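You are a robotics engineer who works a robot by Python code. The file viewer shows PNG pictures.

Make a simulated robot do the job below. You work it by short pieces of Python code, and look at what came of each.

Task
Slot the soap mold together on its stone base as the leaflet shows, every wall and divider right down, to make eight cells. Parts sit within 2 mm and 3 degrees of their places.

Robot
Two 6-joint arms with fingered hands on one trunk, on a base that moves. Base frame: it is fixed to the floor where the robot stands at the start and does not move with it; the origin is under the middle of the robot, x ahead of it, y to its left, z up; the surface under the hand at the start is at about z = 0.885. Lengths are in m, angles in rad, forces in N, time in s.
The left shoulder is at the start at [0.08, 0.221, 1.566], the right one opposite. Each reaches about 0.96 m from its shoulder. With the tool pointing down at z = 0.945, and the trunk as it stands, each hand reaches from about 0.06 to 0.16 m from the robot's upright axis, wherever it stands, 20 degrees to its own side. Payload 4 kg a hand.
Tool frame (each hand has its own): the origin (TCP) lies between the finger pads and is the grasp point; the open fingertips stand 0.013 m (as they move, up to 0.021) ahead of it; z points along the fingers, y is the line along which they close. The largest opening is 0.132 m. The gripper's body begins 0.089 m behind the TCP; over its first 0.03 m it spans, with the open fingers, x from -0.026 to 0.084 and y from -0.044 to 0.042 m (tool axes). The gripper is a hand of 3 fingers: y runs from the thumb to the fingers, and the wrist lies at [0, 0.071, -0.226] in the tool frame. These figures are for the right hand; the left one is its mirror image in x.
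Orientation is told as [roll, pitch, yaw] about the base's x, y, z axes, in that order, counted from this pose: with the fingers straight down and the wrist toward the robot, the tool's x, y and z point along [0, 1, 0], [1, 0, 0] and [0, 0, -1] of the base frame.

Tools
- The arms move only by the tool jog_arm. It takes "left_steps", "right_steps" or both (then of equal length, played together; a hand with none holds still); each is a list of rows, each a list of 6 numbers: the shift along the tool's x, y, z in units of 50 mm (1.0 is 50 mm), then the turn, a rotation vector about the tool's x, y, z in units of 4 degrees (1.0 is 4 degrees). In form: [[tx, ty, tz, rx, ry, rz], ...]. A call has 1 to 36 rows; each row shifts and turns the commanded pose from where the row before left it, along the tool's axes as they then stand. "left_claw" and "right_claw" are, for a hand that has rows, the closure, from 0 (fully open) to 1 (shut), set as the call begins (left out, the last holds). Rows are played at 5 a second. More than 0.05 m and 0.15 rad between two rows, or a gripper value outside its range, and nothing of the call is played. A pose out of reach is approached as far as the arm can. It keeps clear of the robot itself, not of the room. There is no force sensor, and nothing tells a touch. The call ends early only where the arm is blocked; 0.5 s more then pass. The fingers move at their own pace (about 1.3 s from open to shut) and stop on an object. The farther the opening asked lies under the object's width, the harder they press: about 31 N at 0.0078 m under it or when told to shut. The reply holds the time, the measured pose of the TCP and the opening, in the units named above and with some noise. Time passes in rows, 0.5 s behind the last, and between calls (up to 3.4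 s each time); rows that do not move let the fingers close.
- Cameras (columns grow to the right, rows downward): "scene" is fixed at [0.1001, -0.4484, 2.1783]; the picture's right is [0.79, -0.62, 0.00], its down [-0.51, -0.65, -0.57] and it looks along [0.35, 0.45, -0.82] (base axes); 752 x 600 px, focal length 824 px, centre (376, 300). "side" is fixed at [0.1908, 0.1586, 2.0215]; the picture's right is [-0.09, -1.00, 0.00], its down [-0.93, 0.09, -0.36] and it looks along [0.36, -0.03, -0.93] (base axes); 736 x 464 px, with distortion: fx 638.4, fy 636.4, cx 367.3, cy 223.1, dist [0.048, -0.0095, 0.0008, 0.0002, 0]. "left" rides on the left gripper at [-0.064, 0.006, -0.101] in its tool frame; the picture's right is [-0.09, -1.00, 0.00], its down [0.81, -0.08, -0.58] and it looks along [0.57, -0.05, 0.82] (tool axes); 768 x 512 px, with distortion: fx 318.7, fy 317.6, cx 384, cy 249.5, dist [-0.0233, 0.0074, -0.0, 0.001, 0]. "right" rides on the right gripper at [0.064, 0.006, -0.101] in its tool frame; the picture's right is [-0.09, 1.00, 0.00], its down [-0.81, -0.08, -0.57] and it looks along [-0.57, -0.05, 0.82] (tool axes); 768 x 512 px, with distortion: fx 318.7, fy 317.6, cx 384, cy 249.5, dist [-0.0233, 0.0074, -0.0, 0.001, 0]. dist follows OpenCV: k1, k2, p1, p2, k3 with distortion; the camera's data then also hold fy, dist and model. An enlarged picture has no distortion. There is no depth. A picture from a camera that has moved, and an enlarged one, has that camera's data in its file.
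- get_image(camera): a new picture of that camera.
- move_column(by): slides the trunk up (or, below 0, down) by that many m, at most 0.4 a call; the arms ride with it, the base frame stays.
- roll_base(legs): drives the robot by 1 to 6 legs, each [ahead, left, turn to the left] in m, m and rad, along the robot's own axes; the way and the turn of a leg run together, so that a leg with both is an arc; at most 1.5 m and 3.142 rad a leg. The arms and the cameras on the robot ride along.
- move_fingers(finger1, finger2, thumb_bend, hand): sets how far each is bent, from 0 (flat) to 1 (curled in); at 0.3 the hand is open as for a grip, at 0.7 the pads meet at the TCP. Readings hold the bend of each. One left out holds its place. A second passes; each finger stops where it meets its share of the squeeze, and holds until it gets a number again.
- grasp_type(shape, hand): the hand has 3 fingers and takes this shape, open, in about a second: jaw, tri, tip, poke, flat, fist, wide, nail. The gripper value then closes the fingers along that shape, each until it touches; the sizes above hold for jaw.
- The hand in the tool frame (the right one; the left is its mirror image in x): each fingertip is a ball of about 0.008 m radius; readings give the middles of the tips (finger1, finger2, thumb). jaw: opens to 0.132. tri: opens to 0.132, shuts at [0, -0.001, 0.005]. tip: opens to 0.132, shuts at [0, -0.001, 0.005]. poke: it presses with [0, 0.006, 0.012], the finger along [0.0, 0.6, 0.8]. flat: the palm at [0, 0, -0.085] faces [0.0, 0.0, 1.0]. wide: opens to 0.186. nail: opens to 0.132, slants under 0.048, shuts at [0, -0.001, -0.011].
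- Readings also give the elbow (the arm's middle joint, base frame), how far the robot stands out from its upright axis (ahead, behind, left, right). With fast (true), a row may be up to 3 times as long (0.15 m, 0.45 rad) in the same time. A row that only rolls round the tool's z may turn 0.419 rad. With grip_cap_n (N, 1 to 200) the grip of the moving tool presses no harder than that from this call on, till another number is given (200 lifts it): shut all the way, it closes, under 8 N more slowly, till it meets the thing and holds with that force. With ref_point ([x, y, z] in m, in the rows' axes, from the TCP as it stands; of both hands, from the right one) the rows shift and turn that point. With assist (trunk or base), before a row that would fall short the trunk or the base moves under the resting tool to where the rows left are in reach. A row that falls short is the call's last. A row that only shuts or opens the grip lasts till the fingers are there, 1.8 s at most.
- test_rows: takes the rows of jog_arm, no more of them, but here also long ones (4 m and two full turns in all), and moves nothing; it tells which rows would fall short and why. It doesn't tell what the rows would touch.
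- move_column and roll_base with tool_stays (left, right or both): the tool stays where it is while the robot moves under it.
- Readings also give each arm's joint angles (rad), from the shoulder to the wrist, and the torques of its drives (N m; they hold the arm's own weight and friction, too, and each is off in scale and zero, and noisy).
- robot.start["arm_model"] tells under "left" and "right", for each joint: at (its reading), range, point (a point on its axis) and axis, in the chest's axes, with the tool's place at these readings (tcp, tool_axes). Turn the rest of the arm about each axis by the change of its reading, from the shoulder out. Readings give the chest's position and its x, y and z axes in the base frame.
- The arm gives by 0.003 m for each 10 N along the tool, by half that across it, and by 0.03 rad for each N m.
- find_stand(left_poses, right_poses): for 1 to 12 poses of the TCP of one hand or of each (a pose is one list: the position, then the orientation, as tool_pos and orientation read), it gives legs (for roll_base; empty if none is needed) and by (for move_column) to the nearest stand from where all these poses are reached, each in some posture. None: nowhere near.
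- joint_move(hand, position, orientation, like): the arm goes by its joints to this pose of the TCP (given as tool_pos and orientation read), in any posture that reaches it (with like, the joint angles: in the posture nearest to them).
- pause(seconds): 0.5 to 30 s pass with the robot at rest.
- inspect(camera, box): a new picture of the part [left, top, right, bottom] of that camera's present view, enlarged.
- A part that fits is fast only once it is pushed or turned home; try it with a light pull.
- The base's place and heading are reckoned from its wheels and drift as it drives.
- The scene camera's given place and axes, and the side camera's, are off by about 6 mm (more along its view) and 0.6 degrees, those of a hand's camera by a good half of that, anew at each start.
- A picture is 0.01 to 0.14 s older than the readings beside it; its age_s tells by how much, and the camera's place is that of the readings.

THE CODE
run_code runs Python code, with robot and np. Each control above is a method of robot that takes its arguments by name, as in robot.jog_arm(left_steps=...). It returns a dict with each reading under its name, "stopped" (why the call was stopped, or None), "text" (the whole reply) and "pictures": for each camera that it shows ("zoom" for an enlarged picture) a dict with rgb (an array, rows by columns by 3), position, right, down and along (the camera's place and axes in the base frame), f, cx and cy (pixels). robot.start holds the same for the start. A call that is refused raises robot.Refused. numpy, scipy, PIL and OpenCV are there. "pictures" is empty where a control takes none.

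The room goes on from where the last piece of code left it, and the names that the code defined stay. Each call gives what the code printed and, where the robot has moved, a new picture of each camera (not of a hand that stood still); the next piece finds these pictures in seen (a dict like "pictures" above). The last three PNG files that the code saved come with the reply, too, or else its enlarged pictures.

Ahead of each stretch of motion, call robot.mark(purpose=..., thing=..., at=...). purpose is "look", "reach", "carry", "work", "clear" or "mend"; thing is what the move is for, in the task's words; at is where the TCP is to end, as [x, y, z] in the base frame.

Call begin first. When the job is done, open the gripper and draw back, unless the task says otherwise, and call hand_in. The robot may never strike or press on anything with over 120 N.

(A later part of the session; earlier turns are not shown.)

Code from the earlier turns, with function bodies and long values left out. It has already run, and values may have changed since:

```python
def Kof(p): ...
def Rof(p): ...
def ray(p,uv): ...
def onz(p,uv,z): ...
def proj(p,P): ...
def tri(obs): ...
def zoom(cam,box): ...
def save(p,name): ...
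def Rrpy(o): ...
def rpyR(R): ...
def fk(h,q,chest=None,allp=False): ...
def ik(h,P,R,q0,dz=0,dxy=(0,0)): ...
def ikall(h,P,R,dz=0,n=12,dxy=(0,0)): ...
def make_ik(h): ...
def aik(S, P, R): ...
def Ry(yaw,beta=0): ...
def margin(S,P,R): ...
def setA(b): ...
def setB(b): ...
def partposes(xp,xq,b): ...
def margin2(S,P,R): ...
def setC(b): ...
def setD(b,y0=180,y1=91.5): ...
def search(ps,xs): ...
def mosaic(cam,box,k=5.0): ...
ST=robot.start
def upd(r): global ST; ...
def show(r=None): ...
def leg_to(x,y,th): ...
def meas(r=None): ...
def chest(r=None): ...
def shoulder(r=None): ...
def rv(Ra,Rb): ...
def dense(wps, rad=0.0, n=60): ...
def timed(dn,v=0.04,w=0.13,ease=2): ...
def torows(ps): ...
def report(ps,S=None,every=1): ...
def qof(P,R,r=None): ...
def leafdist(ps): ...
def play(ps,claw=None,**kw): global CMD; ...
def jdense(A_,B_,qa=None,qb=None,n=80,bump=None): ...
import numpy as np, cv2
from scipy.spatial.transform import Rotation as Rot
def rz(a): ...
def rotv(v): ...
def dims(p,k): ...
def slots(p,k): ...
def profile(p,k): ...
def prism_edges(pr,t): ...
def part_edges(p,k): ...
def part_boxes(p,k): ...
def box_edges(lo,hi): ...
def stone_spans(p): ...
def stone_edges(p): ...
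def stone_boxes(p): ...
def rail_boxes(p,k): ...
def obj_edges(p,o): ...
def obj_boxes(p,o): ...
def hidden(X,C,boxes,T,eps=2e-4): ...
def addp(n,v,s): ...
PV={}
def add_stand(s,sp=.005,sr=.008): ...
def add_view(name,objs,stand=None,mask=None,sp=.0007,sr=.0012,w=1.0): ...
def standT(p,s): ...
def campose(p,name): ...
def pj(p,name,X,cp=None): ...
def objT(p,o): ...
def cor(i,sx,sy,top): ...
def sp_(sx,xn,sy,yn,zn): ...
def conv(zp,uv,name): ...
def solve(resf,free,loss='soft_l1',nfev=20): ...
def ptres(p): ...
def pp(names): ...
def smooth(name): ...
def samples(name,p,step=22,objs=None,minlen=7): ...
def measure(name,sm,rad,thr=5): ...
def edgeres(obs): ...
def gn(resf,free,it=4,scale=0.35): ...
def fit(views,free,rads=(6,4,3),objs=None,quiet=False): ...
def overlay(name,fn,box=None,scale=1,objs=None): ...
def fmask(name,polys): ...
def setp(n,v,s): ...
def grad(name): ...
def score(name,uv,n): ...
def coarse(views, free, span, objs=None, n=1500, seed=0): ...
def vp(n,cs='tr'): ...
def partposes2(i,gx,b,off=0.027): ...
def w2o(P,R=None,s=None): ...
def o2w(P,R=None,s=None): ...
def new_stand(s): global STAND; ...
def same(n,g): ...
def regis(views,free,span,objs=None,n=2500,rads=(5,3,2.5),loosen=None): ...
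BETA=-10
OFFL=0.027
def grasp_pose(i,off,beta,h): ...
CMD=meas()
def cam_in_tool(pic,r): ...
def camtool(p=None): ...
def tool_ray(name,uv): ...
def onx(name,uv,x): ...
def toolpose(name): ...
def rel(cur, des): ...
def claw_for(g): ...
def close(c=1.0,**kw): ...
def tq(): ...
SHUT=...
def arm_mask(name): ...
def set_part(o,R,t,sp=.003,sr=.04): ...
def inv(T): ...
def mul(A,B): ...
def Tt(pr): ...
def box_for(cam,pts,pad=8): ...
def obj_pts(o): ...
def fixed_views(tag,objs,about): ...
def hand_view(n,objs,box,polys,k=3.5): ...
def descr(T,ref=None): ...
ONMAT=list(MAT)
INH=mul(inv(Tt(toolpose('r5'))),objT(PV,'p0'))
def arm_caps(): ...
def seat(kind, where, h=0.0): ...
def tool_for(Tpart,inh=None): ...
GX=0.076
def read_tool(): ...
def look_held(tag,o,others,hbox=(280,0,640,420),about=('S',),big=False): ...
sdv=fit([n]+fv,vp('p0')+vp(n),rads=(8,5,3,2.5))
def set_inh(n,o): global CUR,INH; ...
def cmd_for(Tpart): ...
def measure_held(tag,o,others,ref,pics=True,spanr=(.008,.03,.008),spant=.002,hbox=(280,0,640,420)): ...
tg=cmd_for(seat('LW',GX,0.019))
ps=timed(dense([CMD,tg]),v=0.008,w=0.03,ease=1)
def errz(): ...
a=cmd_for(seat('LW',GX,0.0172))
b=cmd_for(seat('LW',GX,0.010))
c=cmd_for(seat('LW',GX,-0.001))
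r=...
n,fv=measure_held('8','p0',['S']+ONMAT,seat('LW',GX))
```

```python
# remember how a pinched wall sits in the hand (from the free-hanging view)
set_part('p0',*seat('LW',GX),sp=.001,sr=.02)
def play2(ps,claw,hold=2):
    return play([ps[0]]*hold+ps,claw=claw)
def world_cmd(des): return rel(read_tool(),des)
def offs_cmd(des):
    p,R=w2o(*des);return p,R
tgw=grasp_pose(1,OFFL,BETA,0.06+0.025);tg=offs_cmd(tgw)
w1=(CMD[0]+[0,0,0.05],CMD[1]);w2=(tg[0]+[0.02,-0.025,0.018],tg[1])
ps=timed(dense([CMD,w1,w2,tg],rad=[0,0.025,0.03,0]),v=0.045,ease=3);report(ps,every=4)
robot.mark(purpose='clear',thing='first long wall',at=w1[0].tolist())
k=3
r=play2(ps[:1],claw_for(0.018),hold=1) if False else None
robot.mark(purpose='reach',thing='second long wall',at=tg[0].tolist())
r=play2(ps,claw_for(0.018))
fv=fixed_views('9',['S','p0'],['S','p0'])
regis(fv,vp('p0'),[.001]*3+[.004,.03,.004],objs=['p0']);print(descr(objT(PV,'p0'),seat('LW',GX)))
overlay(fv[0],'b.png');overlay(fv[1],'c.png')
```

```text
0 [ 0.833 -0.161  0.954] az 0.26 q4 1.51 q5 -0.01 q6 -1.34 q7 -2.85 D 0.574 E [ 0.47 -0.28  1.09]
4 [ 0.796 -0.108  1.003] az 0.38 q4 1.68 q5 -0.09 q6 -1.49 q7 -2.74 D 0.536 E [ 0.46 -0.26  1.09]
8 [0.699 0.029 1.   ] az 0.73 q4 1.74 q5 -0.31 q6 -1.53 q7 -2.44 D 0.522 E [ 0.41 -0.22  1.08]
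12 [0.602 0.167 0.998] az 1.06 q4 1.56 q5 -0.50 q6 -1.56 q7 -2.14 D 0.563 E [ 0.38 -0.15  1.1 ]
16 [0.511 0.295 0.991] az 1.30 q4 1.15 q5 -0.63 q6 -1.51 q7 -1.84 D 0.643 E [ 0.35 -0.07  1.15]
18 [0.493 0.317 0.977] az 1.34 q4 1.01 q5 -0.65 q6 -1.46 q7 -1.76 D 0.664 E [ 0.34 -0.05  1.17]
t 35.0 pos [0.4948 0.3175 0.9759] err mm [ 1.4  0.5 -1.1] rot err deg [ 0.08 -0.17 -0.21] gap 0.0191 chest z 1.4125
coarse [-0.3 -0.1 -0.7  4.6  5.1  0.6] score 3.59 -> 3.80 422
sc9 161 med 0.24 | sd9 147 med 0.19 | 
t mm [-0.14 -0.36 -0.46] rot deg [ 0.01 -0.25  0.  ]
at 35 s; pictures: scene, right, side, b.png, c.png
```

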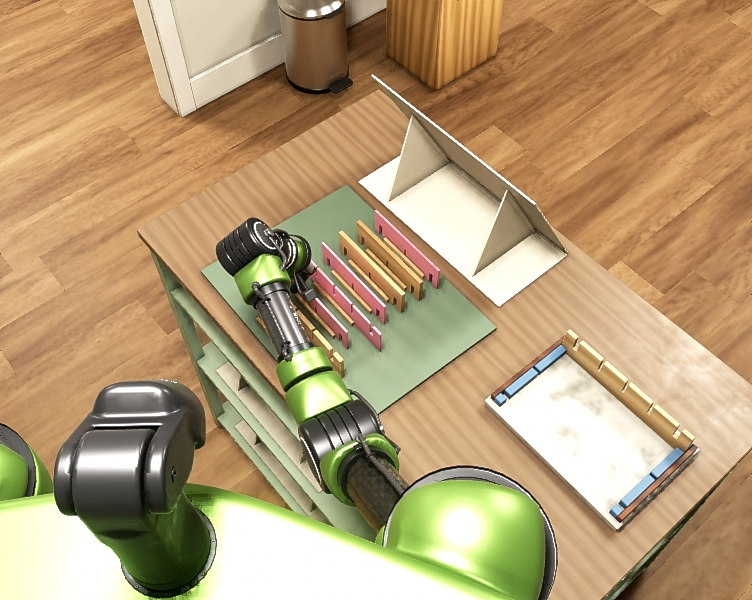

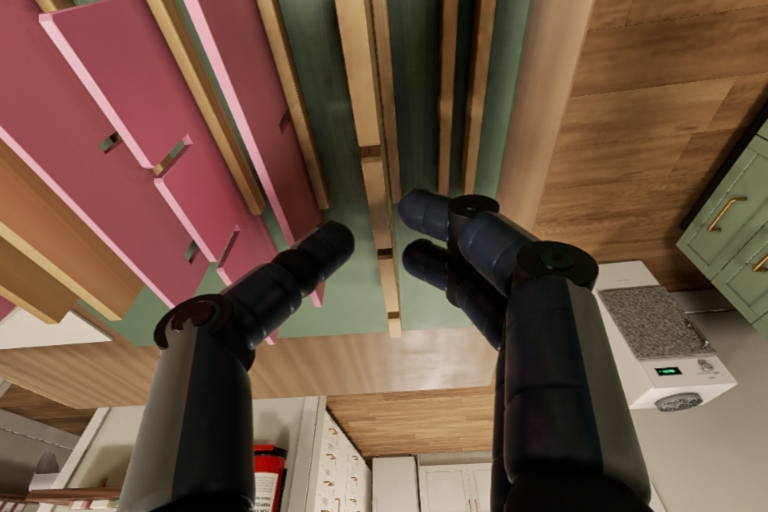

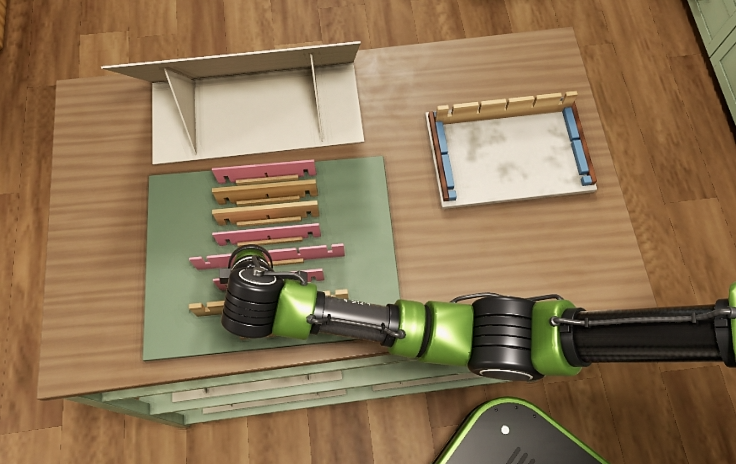

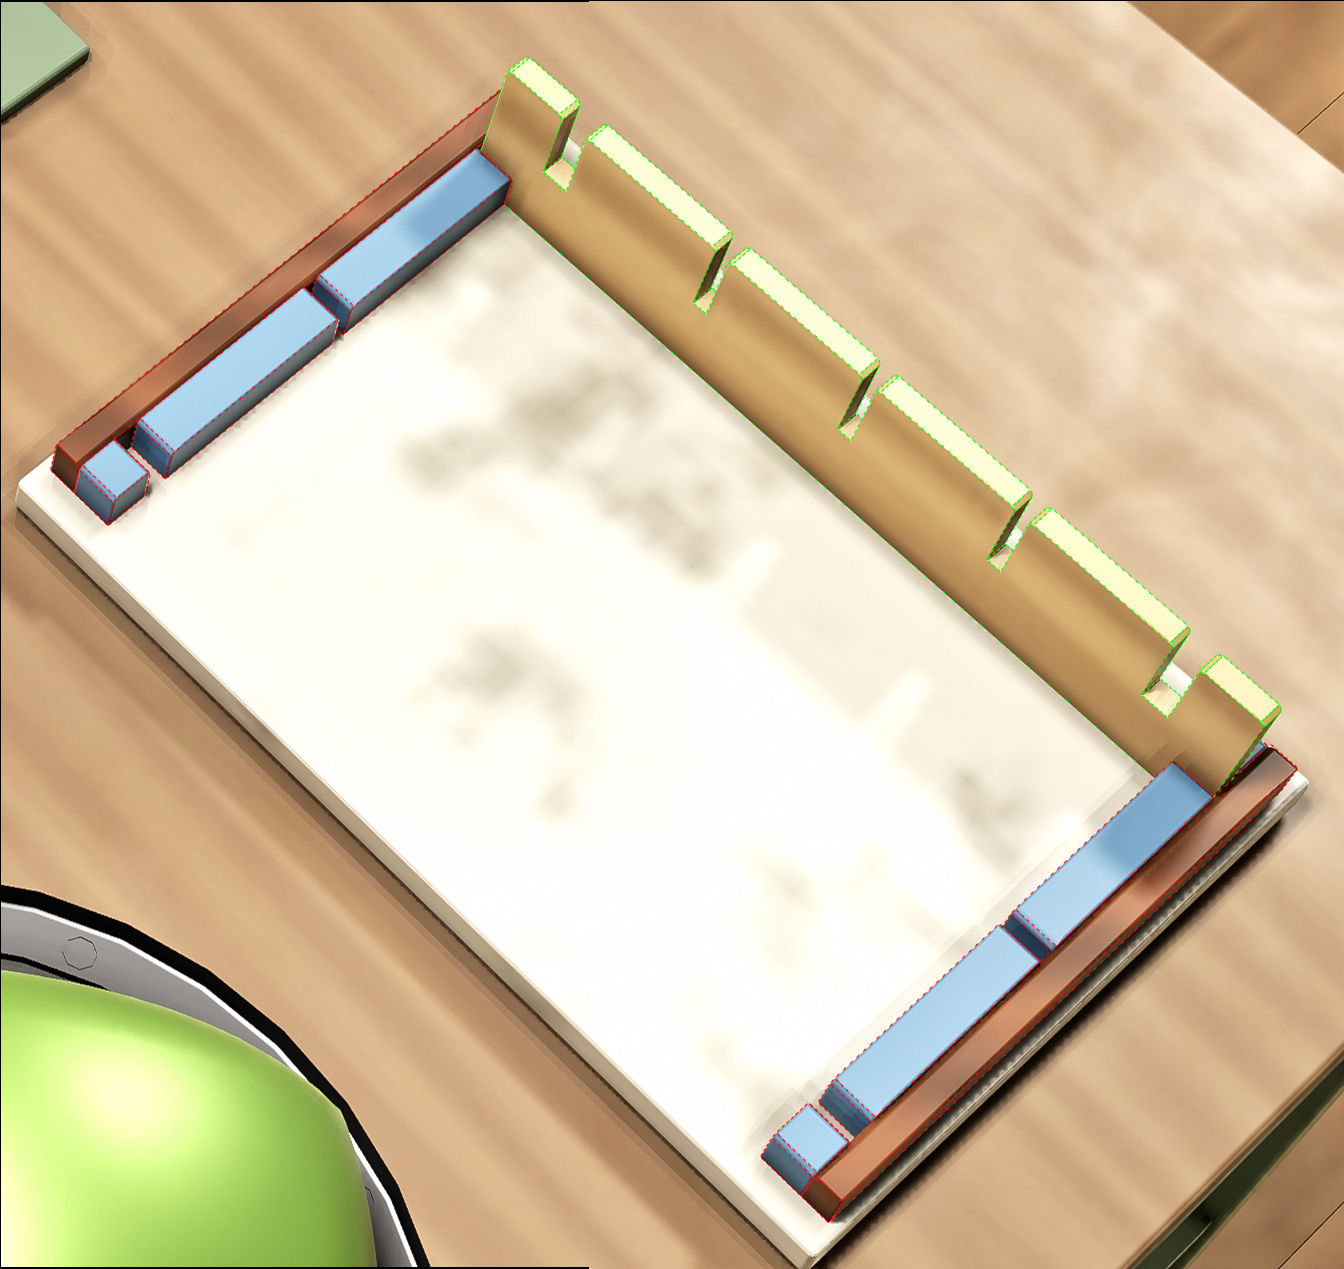

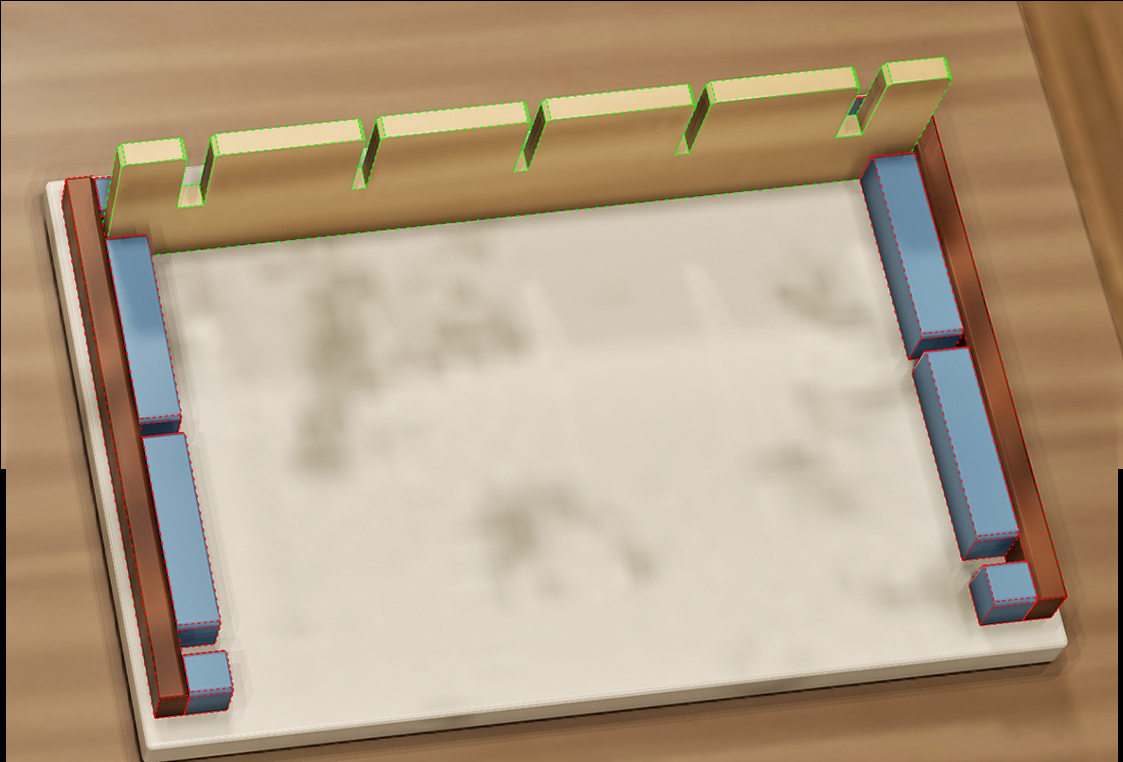

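```python
INH_LW=mul(INH,inv((Rot.from_rotvec(np.radians([-0.31,-0.42,-0.27])).as_matrix(),np.array([.22,-.22,1.11])*1e-3)))
MID=[[(112,512),(150,330),(190,292),(225,290),(325,218),(358,228),(356,262),(262,350),(262,512)],[(480,512),(492,348),(398,272),(394,190),(490,190),(515,232),(595,245),(660,512)]]
def pre_grasp(tag,i,off,beta,t,depth=0.0045):
    n=hand_view('r'+tag,ONMAT,[100,0,620,400],MID,k=3)
    regis([n],vp(n),[.002]*3+[.003]*3,loosen=.003,n=3000);pp(vp(n))
    cur=toolpose(n);g=grasp_pose(i,off,beta,0.06-depth);g=(g[0]+g[1]@[0,0.0005,0],g[1])
    print('to grasp',descr(Tt(g),Tt(cur)))
    return n,rel(cur,g)
def do_grasp(tg,thing,opening):
    up=(tg[0]+[0,0,0.018],tg[1])
    robot.mark(purpose='reach',thing=thing,at=tg[0].tolist())
    r=play(timed(dense([CMD,up,tg],rad=0.004),v=0.009,ease=1),claw=claw_for(opening));print(r['right_fingertips'],tq())
    r=close();print(tq())
n,tg=pre_grasp('10',1,OFFL,BETA,.008)
overlay(n,'a.png',scale=.6)
```

```text
coarse [ 0.2 -0.   1.3 -0.7 -1.8  0.5] score 1.89 -> 3.39 549
r10 377 med 0.38 | 
{'r10t0': 0.3, 'r10t1': -0.13, 'r10t2': 1.29, 'r10r0': 0.13, 'r10r1': -0.68, 'r10r2': 0.44}
to grasp t mm [ 4.    1.35 27.19] rot deg [-0.17 -0.12 -0.19]
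at 35 s; pictures: a.png
```

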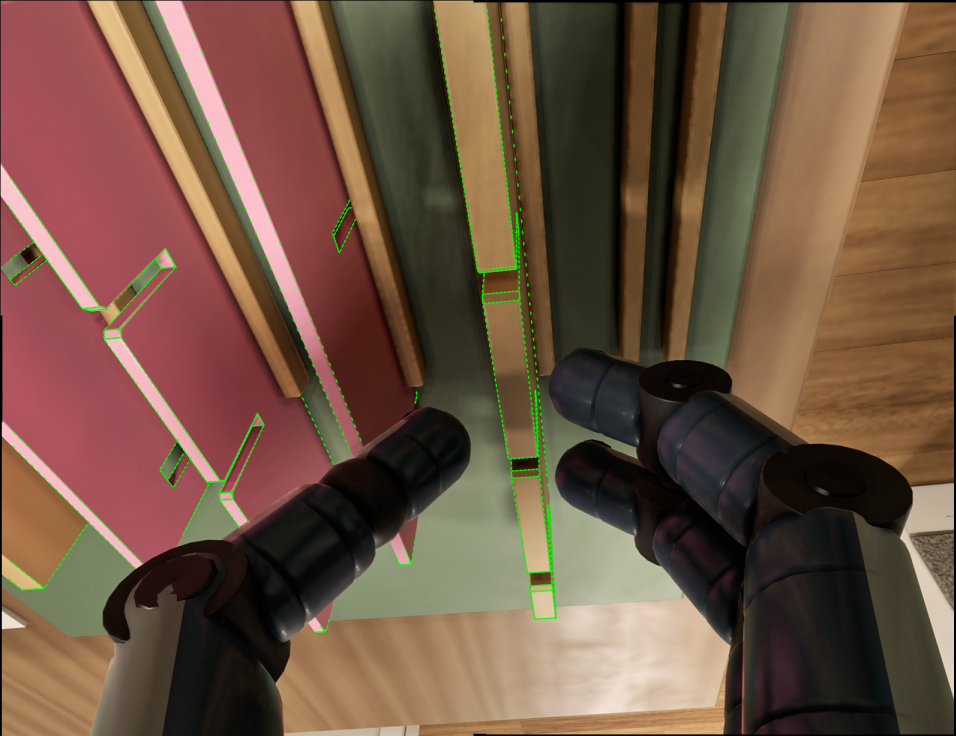

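```python
do_grasp(tg,'second long wall',0.016)
def carry(Tpart,thing,lift=0.085,back=(-0.012,0.025,0.03),v=0.04):
    tg=w2o(*tool_for(Tpart))
    w1=(CMD[0]+[0,0,lift],CMD[1]);w2=(tg[0]+back,tg[1])
    ps=timed(dense([CMD,w1,w2,tg],rad=[0,0.04,0.025,0]),v=v,ease=3);report(ps,every=3)
    robot.mark(purpose='carry',thing=thing,at=tg[0].tolist())
    r=play(ps);print(r['right_fingertips'],tq(),r['right_joint angles'])
INH=INH_LW;GX=-0.076;ONMAT.remove('m1')
if 0.003<ST['right_finger_gap']<0.009:
    carry(seat('LW',GX,0.024),'second long wall',back=(-0.012,0.025,0.04))
    n,fv=measure_held('11','p1',['S','p0']+ONMAT,seat('LW',GX),spanr=(.012,.04,.012),spant=.003,hbox=(60,0,640,450))
```

```text
t 36.5 pos [0.4932 0.3176 0.9473] err mm [ 1.1 -0.2 -2.2] rot err deg [-0.04 -0.31 -0.43] gap 0.0161 chest z 1.4125
[[0.0125, 0.0165, 0.0046], [-0.0119, 0.0164, 0.0045], [0.0, -0.0176, 0.0045]] [ 0.29 19.33  0.6   8.51 -0.23  0.21 -0.07]
t 37.9 pos [0.493  0.318  0.9469] gap 0.0057 [[0.0117, 0.0097, 0.0048], [-0.0122, 0.01, 0.005], [-0.0004, -0.0087, 0.0024]]
[ 1.51 20.36  0.61  8.97 -0.49  0.29 -0.07]
0 [0.492 0.318 0.95 ] az 1.34 q4 0.95 q5 -0.65 q6 -1.40 q7 -1.72 D 0.672 E [ 0.34 -0.06  1.16]
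3 [0.492 0.317 1.006] az 1.34 q4 1.09 q5 -0.64 q6 -1.52 q7 -1.81 D 0.653 E [ 0.34 -0.05  1.17]
6 [0.529 0.224 1.031] az 1.22 q4 1.52 q5 -0.58 q6 -1.66 q7 -2.03 D 0.572 E [ 0.36 -0.11  1.12]
9 [0.57  0.118 1.028] az 1.06 q4 1.83 q5 -0.49 q6 -1.70 q7 -2.22 D 0.499 E [ 0.36 -0.18  1.08]
12 [0.611 0.012 1.024] az 0.83 q4 2.03 q5 -0.36 q6 -1.71 q7 -2.41 D 0.445 E [ 0.36 -0.24  1.06]
15 [ 0.652 -0.093  1.02 ] az 0.55 q4 2.12 q5 -0.19 q6 -1.69 q7 -2.63 D 0.416 E [ 0.36 -0.28  1.05]
18 [ 0.679 -0.16   0.986] az 0.36 q4 2.08 q5 -0.07 q6 -1.58 q7 -2.76 D 0.428 E [ 0.35 -0.3   1.04]
19 [ 0.681 -0.164  0.979] az 0.35 q4 2.07 q5 -0.07 q6 -1.56 q7 -2.77 D 0.432 E [ 0.35 -0.3   1.04]
t 42.3 pos [ 0.6806 -0.1653  0.9779] err mm [-0.8 -0.9 -0.6] rot err deg [-0.04 -0.19 -0.29] gap 0.0059 chest z 1.4129
[[0.0116, 0.0088, 0.0053], [-0.0122, 0.01, 0.005], [-0.0004, -0.0087, 0.0024]] [ 0.13  8.72  0.76  8.29  0.13  0.47 -0.1 ] [0.429, 0.093, 0.0, 2.087, -0.066, -1.559, -2.773]
coarse [ 0.1 -0.2 -0.3  2.1  1.6 -1.2] score 3.43 -> 3.58 430
r11 304 med 0.41 | 
coarse [-0.1 -0.3 -0.6 -1.1  5.8  7.1] score 2.79 -> 3.57 280
sc11 115 med 0.25 | sd11 75 med 0.21 | 
fixed only t mm [-0.5  -1.83 22.81] rot deg [-0.07 -0.07  0.14]
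r11 412 med 0.38 | sc11 410 med 0.20 | sd11 282 med 0.20 | 
all        t mm [-0.68 -1.86 23.23] rot deg [-0.12 -0.07  0.11] sd [0.16, 0.12, 0.21, 1.64, 2.71, 0.8]
{'r11t0': -0.13, 'r11t1': -0.26, 'r11t2': -0.28, 'r11r0': 1.54, 'r11r1': 0.52, 'r11r2': -1.18}
in-hand change t mm [-0.13 -0.53 -0.1 ] rot deg [-0.13  0.03  0.41]
at 42 s; pictures: scene, right, side, a.png, b.png, c.png
```

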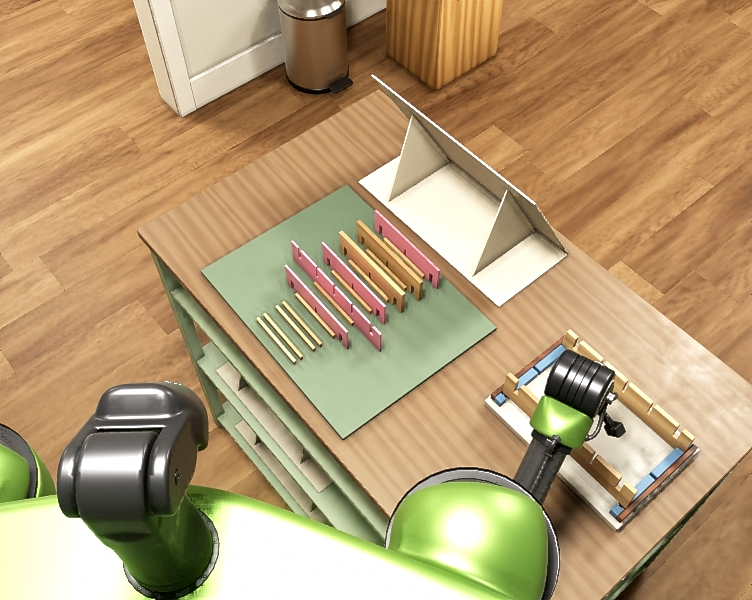

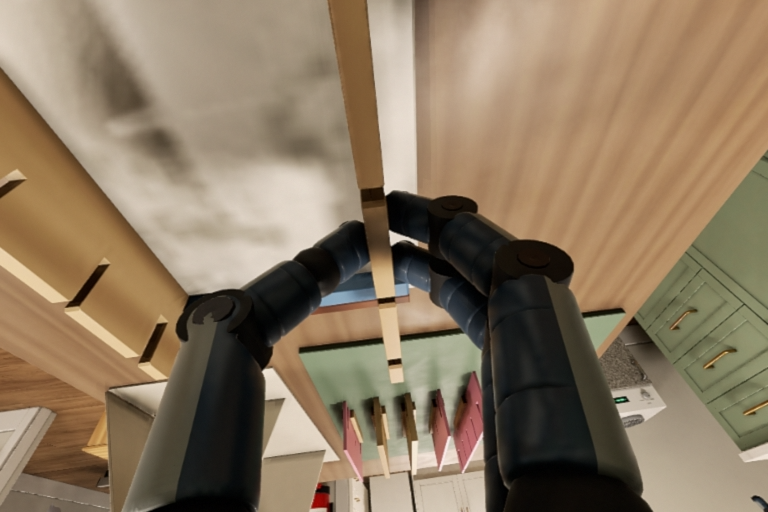

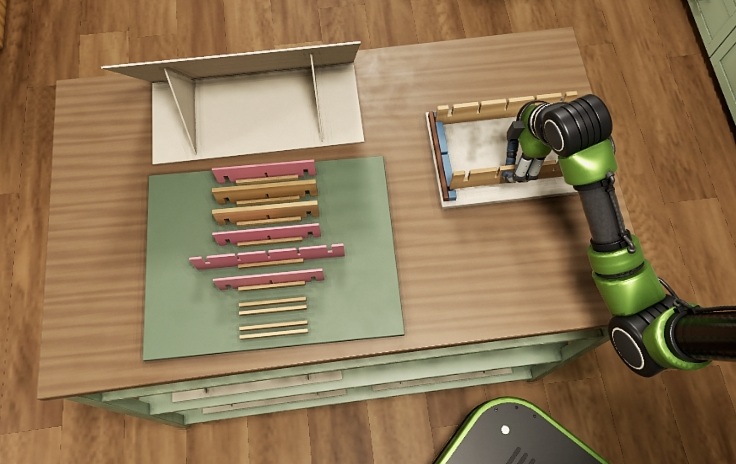

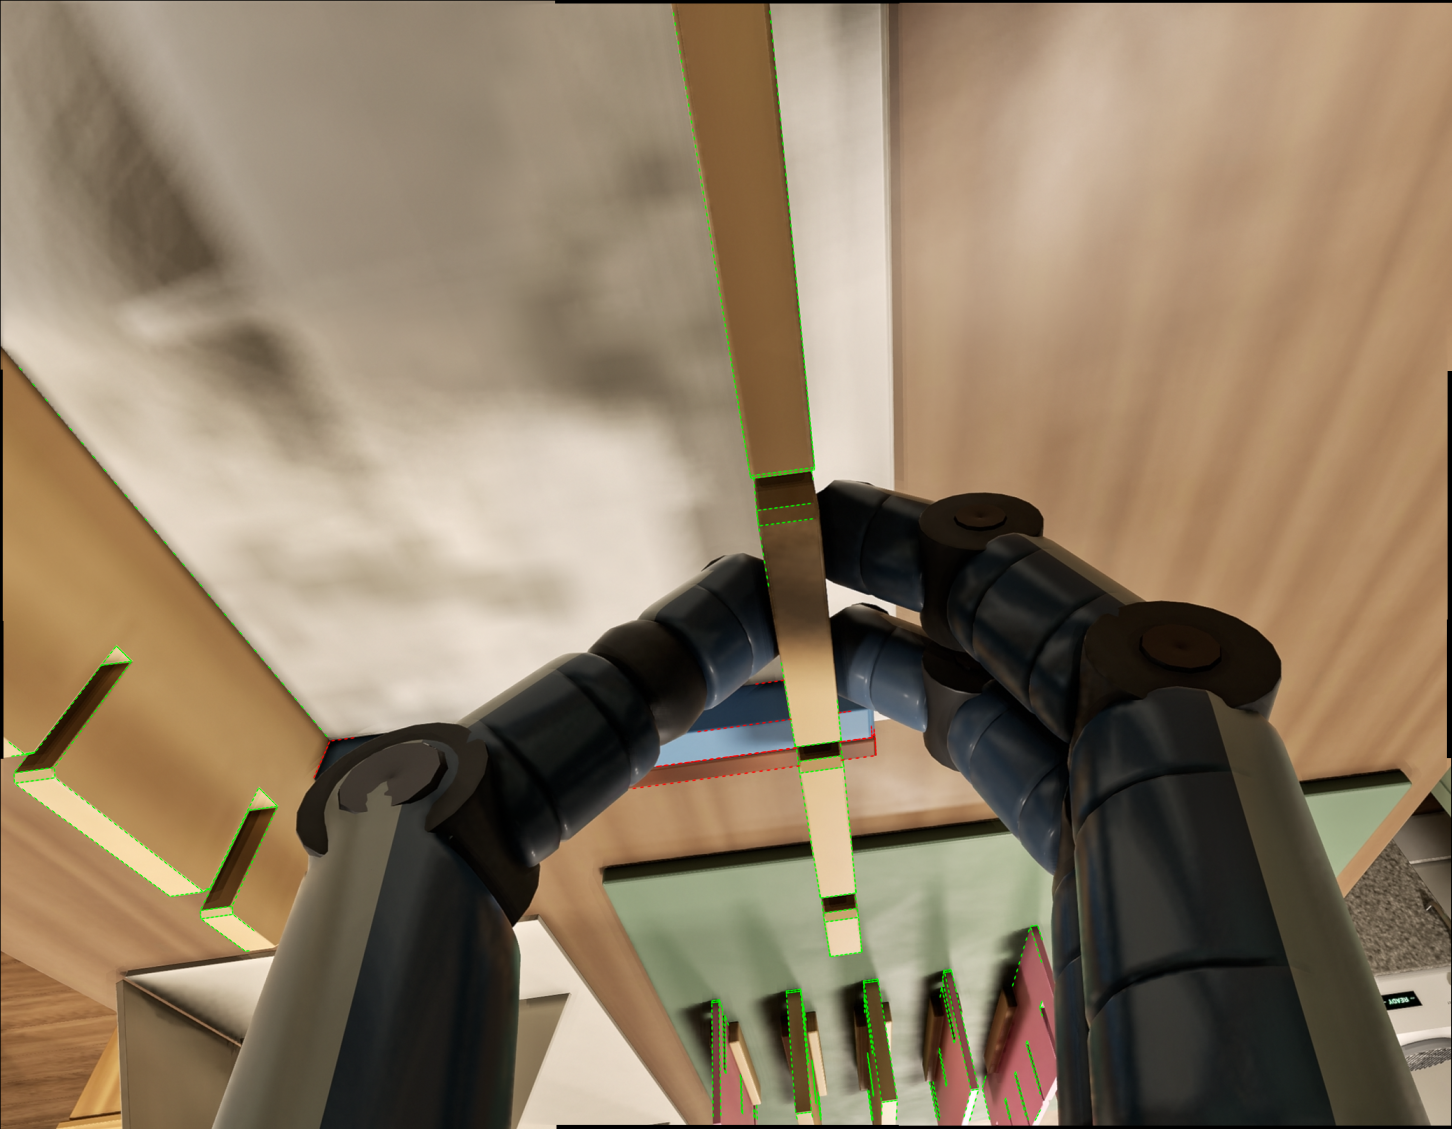

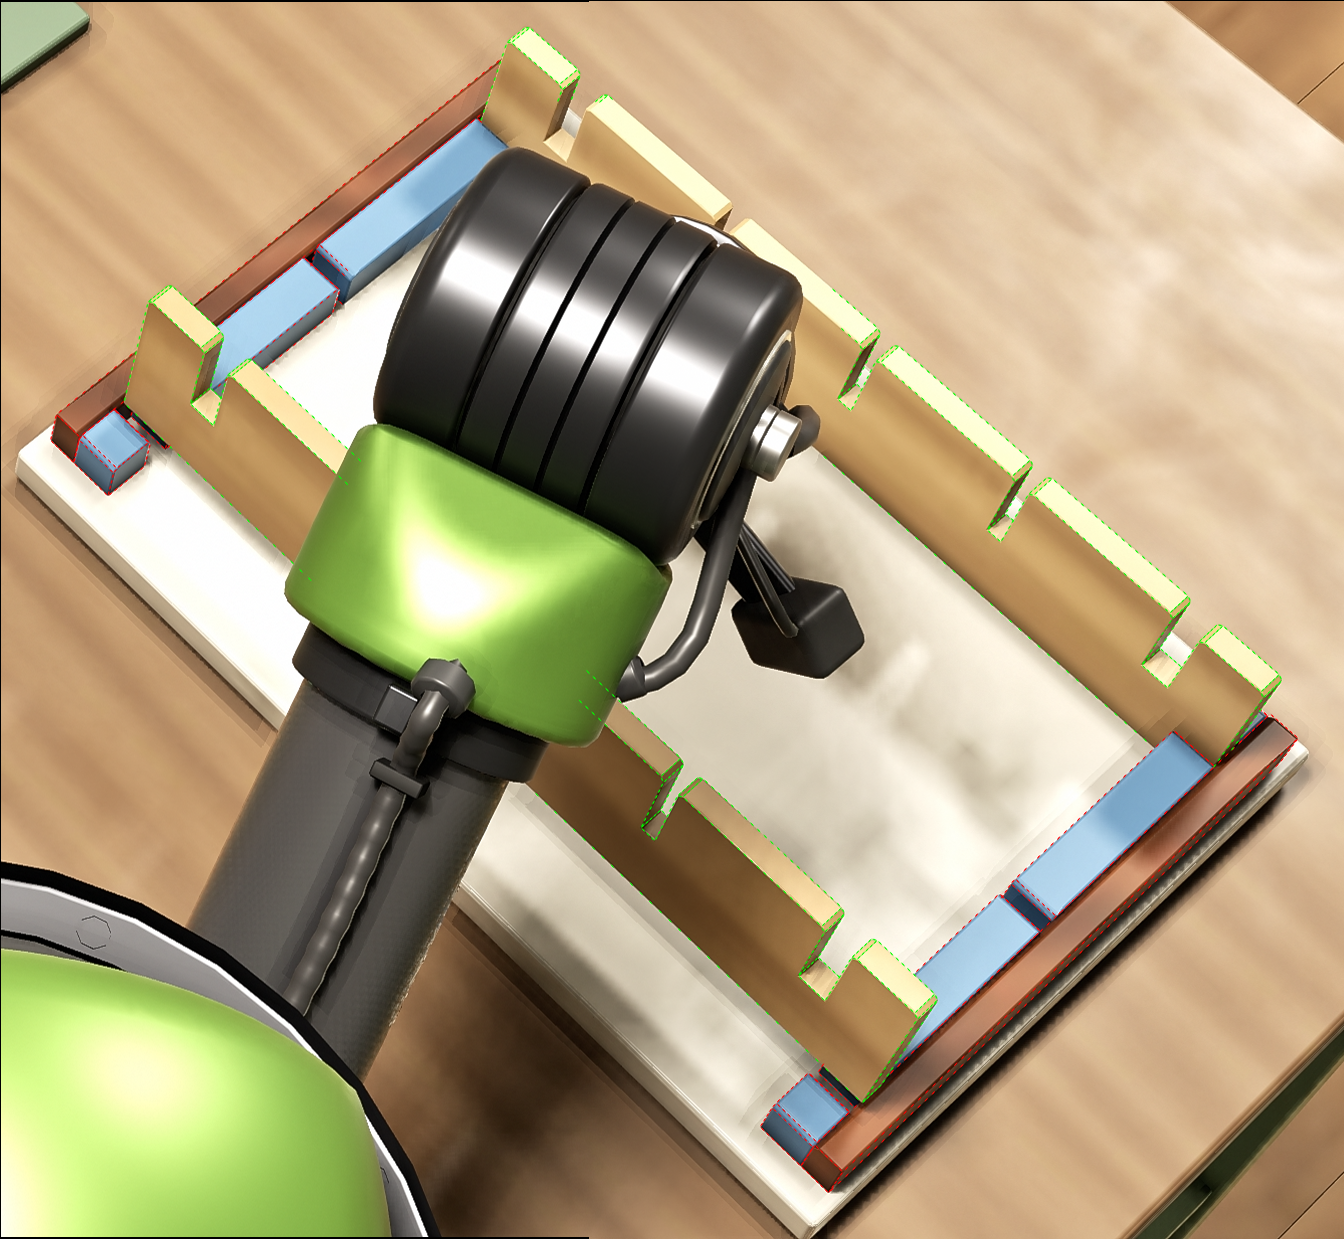

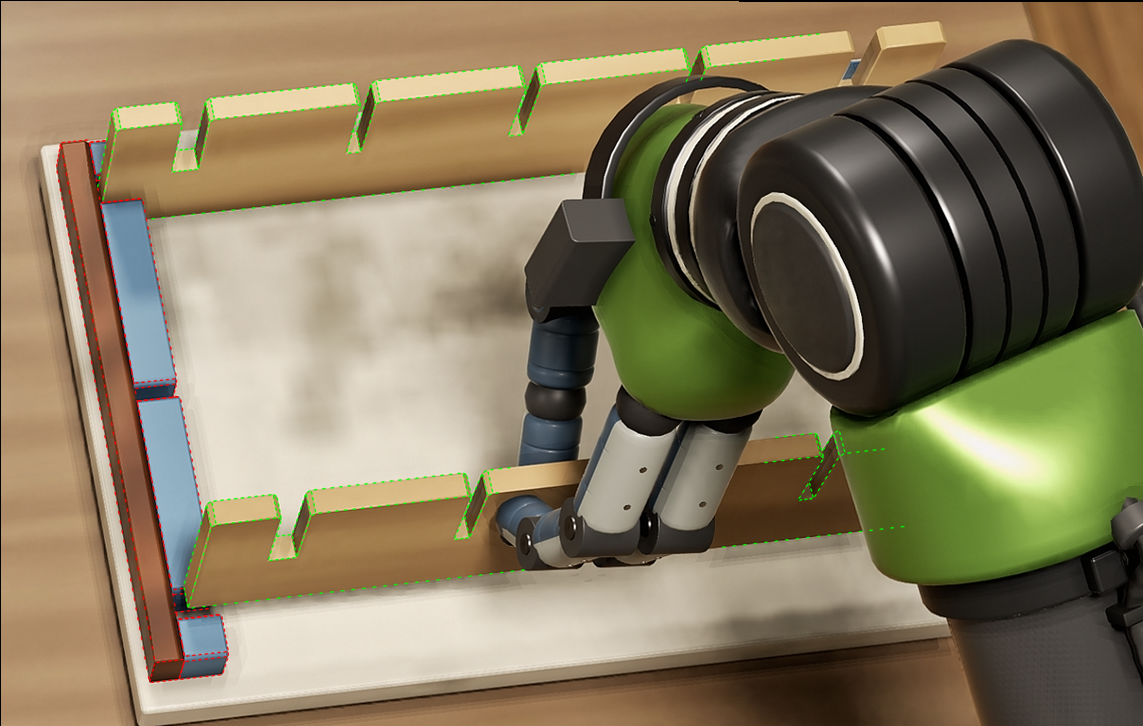

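```python
def shifted(T,d): return mul(T,(np.eye(3),np.array(d,float)))
def offs(o,ref):
    R,t=mul(inv(ref),objT(PV,o));return t*1e3,np.degrees(Rot.from_matrix(R).as_rotvec())
def insert_long(tag,o,others,gx,thing):
    ref=shifted(seat('LW',gx),[0,-0.0001,0])
    robot.mark(purpose='carry',thing=thing,at=cmd_for(ref)[0].tolist())
    r=play(timed(dense([CMD,cmd_for(shifted(ref,[0,0,.0185]))]),v=0.004,w=0.02,ease=0))
    n,fv=measure_held(tag,o,others,seat('LW',gx),pics=False,spanr=(.004,.01,.004),spant=.0012,hbox=(60,0,640,450))
    t,a=offs(o,ref)
    if abs(t[0])+abs(a[2])*2.4>1.4 or abs(t[1])>1.0 or abs(a[1])>1: print('not lined up');return False
    a_=cmd_for(shifted(ref,[0,0,.017]));b=cmd_for(shifted(ref,[0,0,.010]));c=cmd_for(shifted(ref,[0,0,-.0008]))
    r=play(timed(dense([CMD,a_,b]),v=0.003,w=0.01,ease=0));print(tq())
    if errz()>0.0015: print('held up');return False
    r=play(timed(dense([CMD,c]),v=0.004,ease=0));print(tq());return True
ok=insert_long('12','p1',['S','p0']+ONMAT,GX,'second long wall')
def check_fixed(tag,o,others,ref,pics=True):
    set_part(o,*mul(Tt(read_tool()),INH))
    fv=fixed_views(tag,[o]+others,[o,'S'])
    regis(fv,vp(o),[.002]*3+[.008,.02,.008],objs=[o],n=4000,rads=(4,3,2.5));print(descr(objT(PV,o),ref))
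    if pics: overlay(fv[0],'b.png');overlay(fv[1],'c.png')
check_fixed('13','p1',['S','p0'],seat('LW',GX))
```

```text
t 43.4 pos [ 0.682  -0.1637  0.9738] err mm [-0.2 -1.  -0.1] rot err deg [-0.16 -0.27 -0.17] gap 0.0059 chest z 1.4129
coarse [ 0.9  0.1 -0.3  1.   1.1  1.1] score 3.52 -> 3.60 411
r12 290 med 0.40 | 
coarse [-0.1  0.2 -0.6  3.7  9.8 -2.8] score 3.45 -> 3.58 279
sc12 114 med 0.31 | sd12 77 med 0.34 | 
fixed only t mm [ 0.32 -0.67 18.15] rot deg [ 0.13  0.06 -0.07]
r12 398 med 0.35 | sc12 415 med 0.20 | sd12 285 med 0.26 | 
all        t mm [ 0.19 -0.73 18.43] rot deg [ 0.07  0.02 -0.1 ] sd [0.16, 0.12, 0.2, 1.63, 2.76, 0.8]
{'r12t0': 0.36, 'r12t1': -0.08, 'r12t2': 0.03, 'r12r0': 0.52, 'r12r1': 0.92, 'r12r2': 0.11}
in-hand change t mm [-0.16  0.05  0.06] rot deg [ 0.15  0.14 -0.2 ]
t 44.3 pos [ 0.6818 -0.1632  0.9644] err mm [-0.1 -1.2 -1. ] rot err deg [-0.09 -0.25 -0.28] gap 0.0059 chest z 1.4129
[ 0.32  8.65  0.61  7.69  0.23  0.47 -0.14]
t 45.6 pos [ 0.6816 -0.1634  0.9564] err mm [-0.3 -1.4  1.8] rot err deg [-0.09 -0.25 -0.28] gap 0.0059 chest z 1.4129
[ 0.02  7.08  0.75  7.17  0.19  0.34 -0.09]
coarse [ 0.3 -0.4 -2.3  2.2  2.6  1.3] score 2.66 -> 3.47 260
sc13 104 med 0.26 | sd13 66 med 0.21 | 
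t mm [ 0.1  -0.18 -0.45] rot deg [ 0.01  0.14 -0.01]
at 46 s; pictures: scene, right, side, b.png, c.png
```

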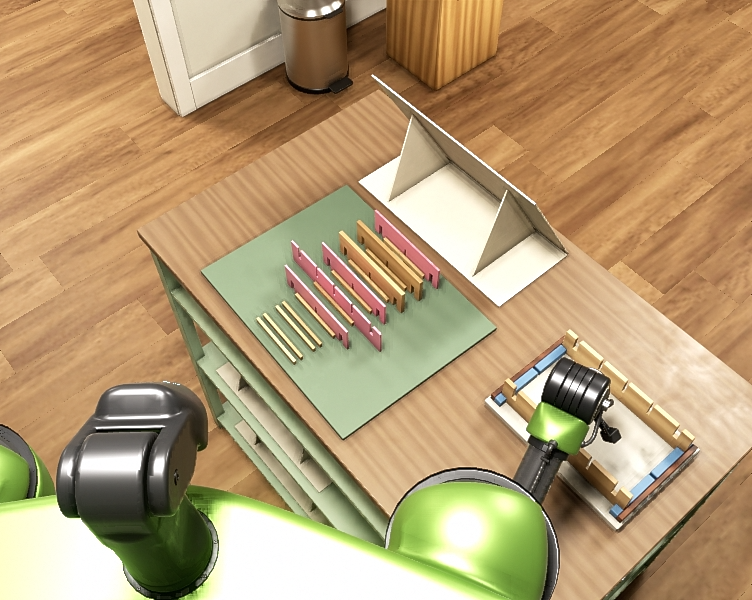

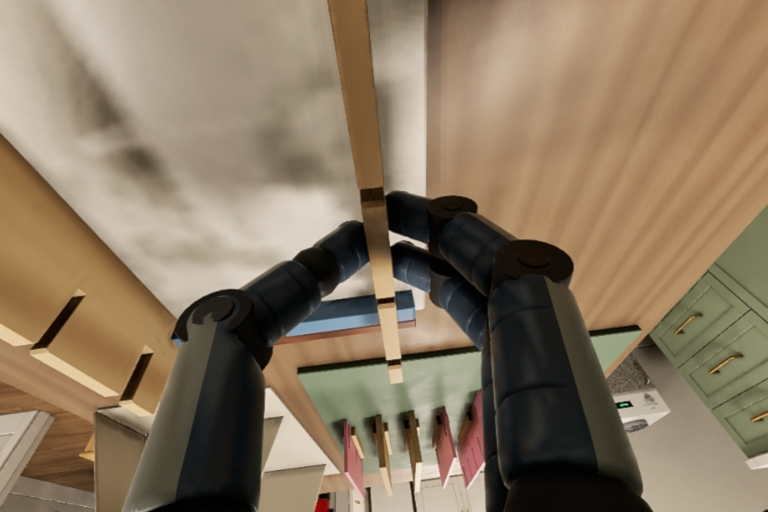

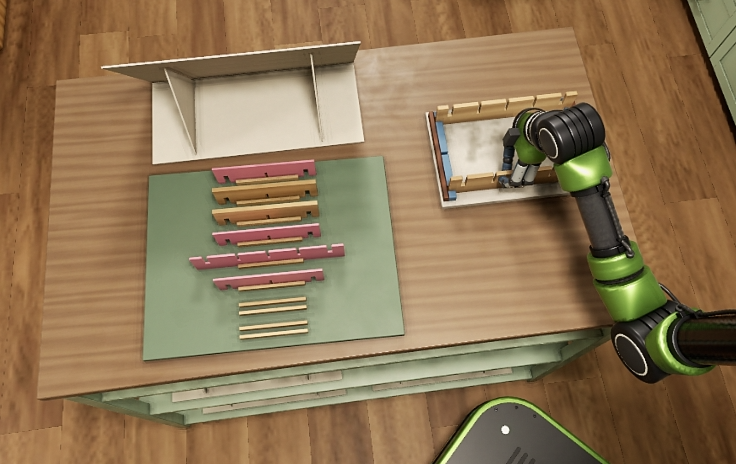

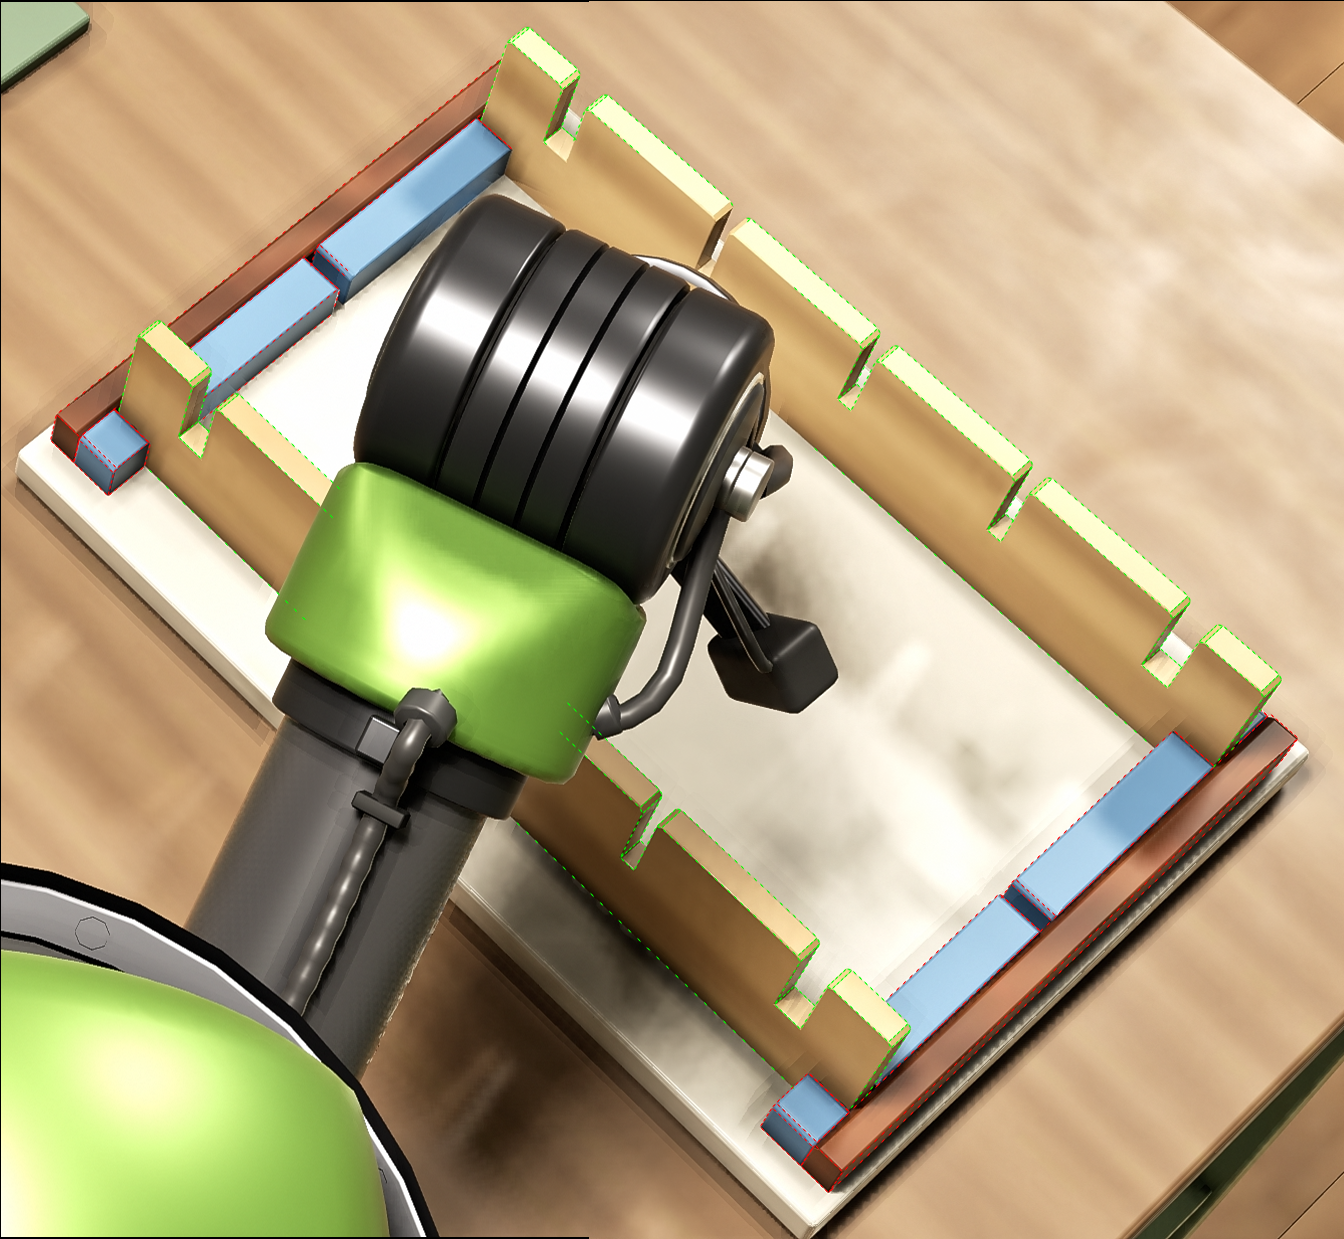

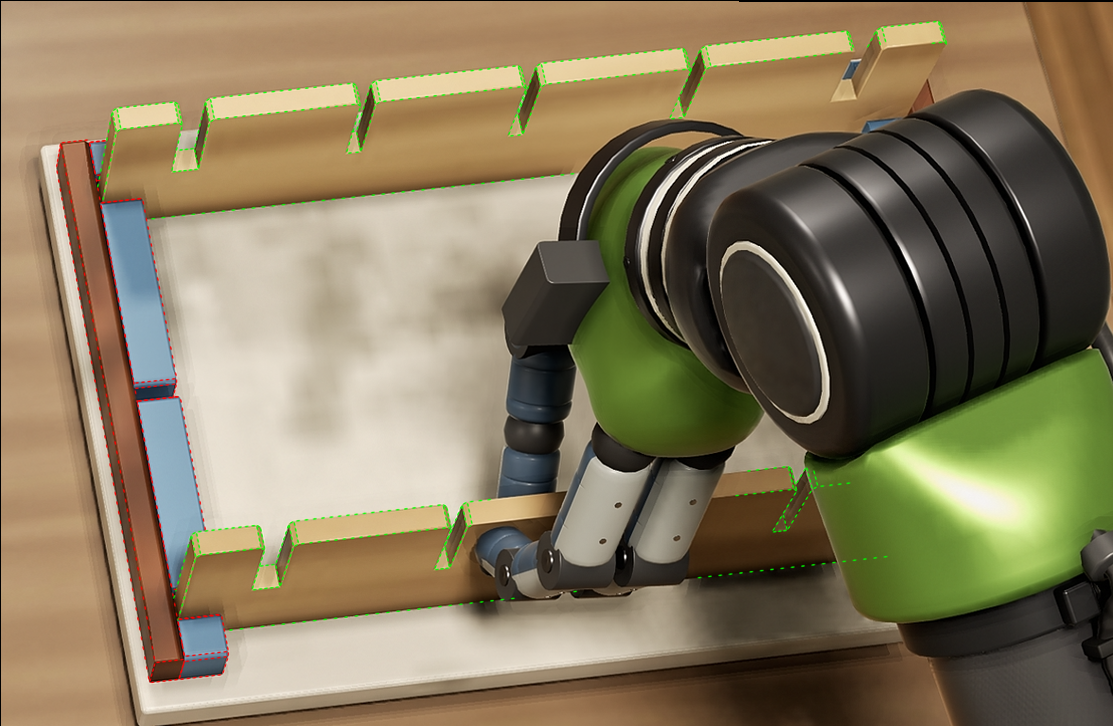

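```python
def leave_to(tgw,thing_old,thing,opening=0.018,lift=0.05,back=(0.015,-0.03,0.02)):
    tg=w2o(*tgw)
    w1=(CMD[0]+[0,0,lift],CMD[1]);w2=(tg[0]+back,tg[1])
    ps=timed(dense([CMD,w1,w2,tg],rad=[0,0.025,0.03,0]),v=0.045,ease=3);report(ps,every=4)
    robot.mark(purpose='reach',thing=thing,at=tg[0].tolist())
    return play2(ps,claw_for(opening))
leave_to(grasp_pose(3,OFFL,BETA,0.085),'second long wall','long divider',opening=0.017)
def recheck(tag,placed):
    fv=fixed_views(tag,['S']+[o for o,_ in placed],['S']+[o for o,_ in placed])
    for o,ref in placed:
        fit(fv,vp(o),rads=(4,3,2.5),objs=[o],quiet=True);print(o,descr(objT(PV,o),ref))
    return fv
PLACED=[('p0',seat('LW',.076)),('p1',seat('LW',-.076))]
fv=recheck('14',PLACED)
n,tg=pre_grasp('15',3,OFFL,BETA,.004,depth=0.004)
print(ST['right_fingertips'])
overlay(n,'a.png')
```

```text
0 [ 0.682 -0.162  0.955] az 0.36 q4 2.02 q5 -0.07 q6 -1.49 q7 -2.76 D 0.447 E [ 0.34 -0.31  1.04]
4 [ 0.668 -0.092  1.003] az 0.54 q4 2.05 q5 -0.18 q6 -1.62 q7 -2.62 D 0.438 E [ 0.36 -0.28  1.05]
8 [0.634 0.082 1.   ] az 0.90 q4 1.76 q5 -0.41 q6 -1.58 q7 -2.30 D 0.517 E [ 0.38 -0.2   1.08]
12 [0.6   0.257 0.997] az 1.14 q4 1.18 q5 -0.56 q6 -1.44 q7 -1.98 D 0.639 E [ 0.39 -0.09  1.15]
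15 [0.579 0.316 0.977] az 1.21 q4 0.82 q5 -0.62 q6 -1.31 q7 -1.81 D 0.688 E [ 0.39 -0.04  1.2 ]
t 50.8 pos [0.58   0.315  0.9729] err mm [ 0.6 -0.7 -4.1] rot err deg [-0.2   0.   -0.15] gap 0.0168 chest z 1.4121
p0 t mm [-0.14 -0.36 -0.45] rot deg [ 0.01 -0.24  0.  ]
p1 t mm [ 0.12 -0.02 -0.49] rot deg [ 0.   -0.21 -0.01]
coarse [ 0.1 -0.7  0.1  1.   1.3  1.2] score 3.34 -> 3.56 540
r15 364 med 0.38 | 
{'r15t0': -0.02, 'r15t1': -0.46, 'r15t2': 0.16, 'r15r0': -0.69, 'r15r1': 0.88, 'r15r2': 0.82}
to grasp t mm [ 3.43  0.67 24.82] rot deg [-0.03 -0.12 -0.13]
[[0.0114, 0.0155, 0.0043], [-0.0118, 0.016, 0.0056], [0.0004, -0.0169, 0.0039]]
at 51 s; pictures: scene, right, side, a.png
```

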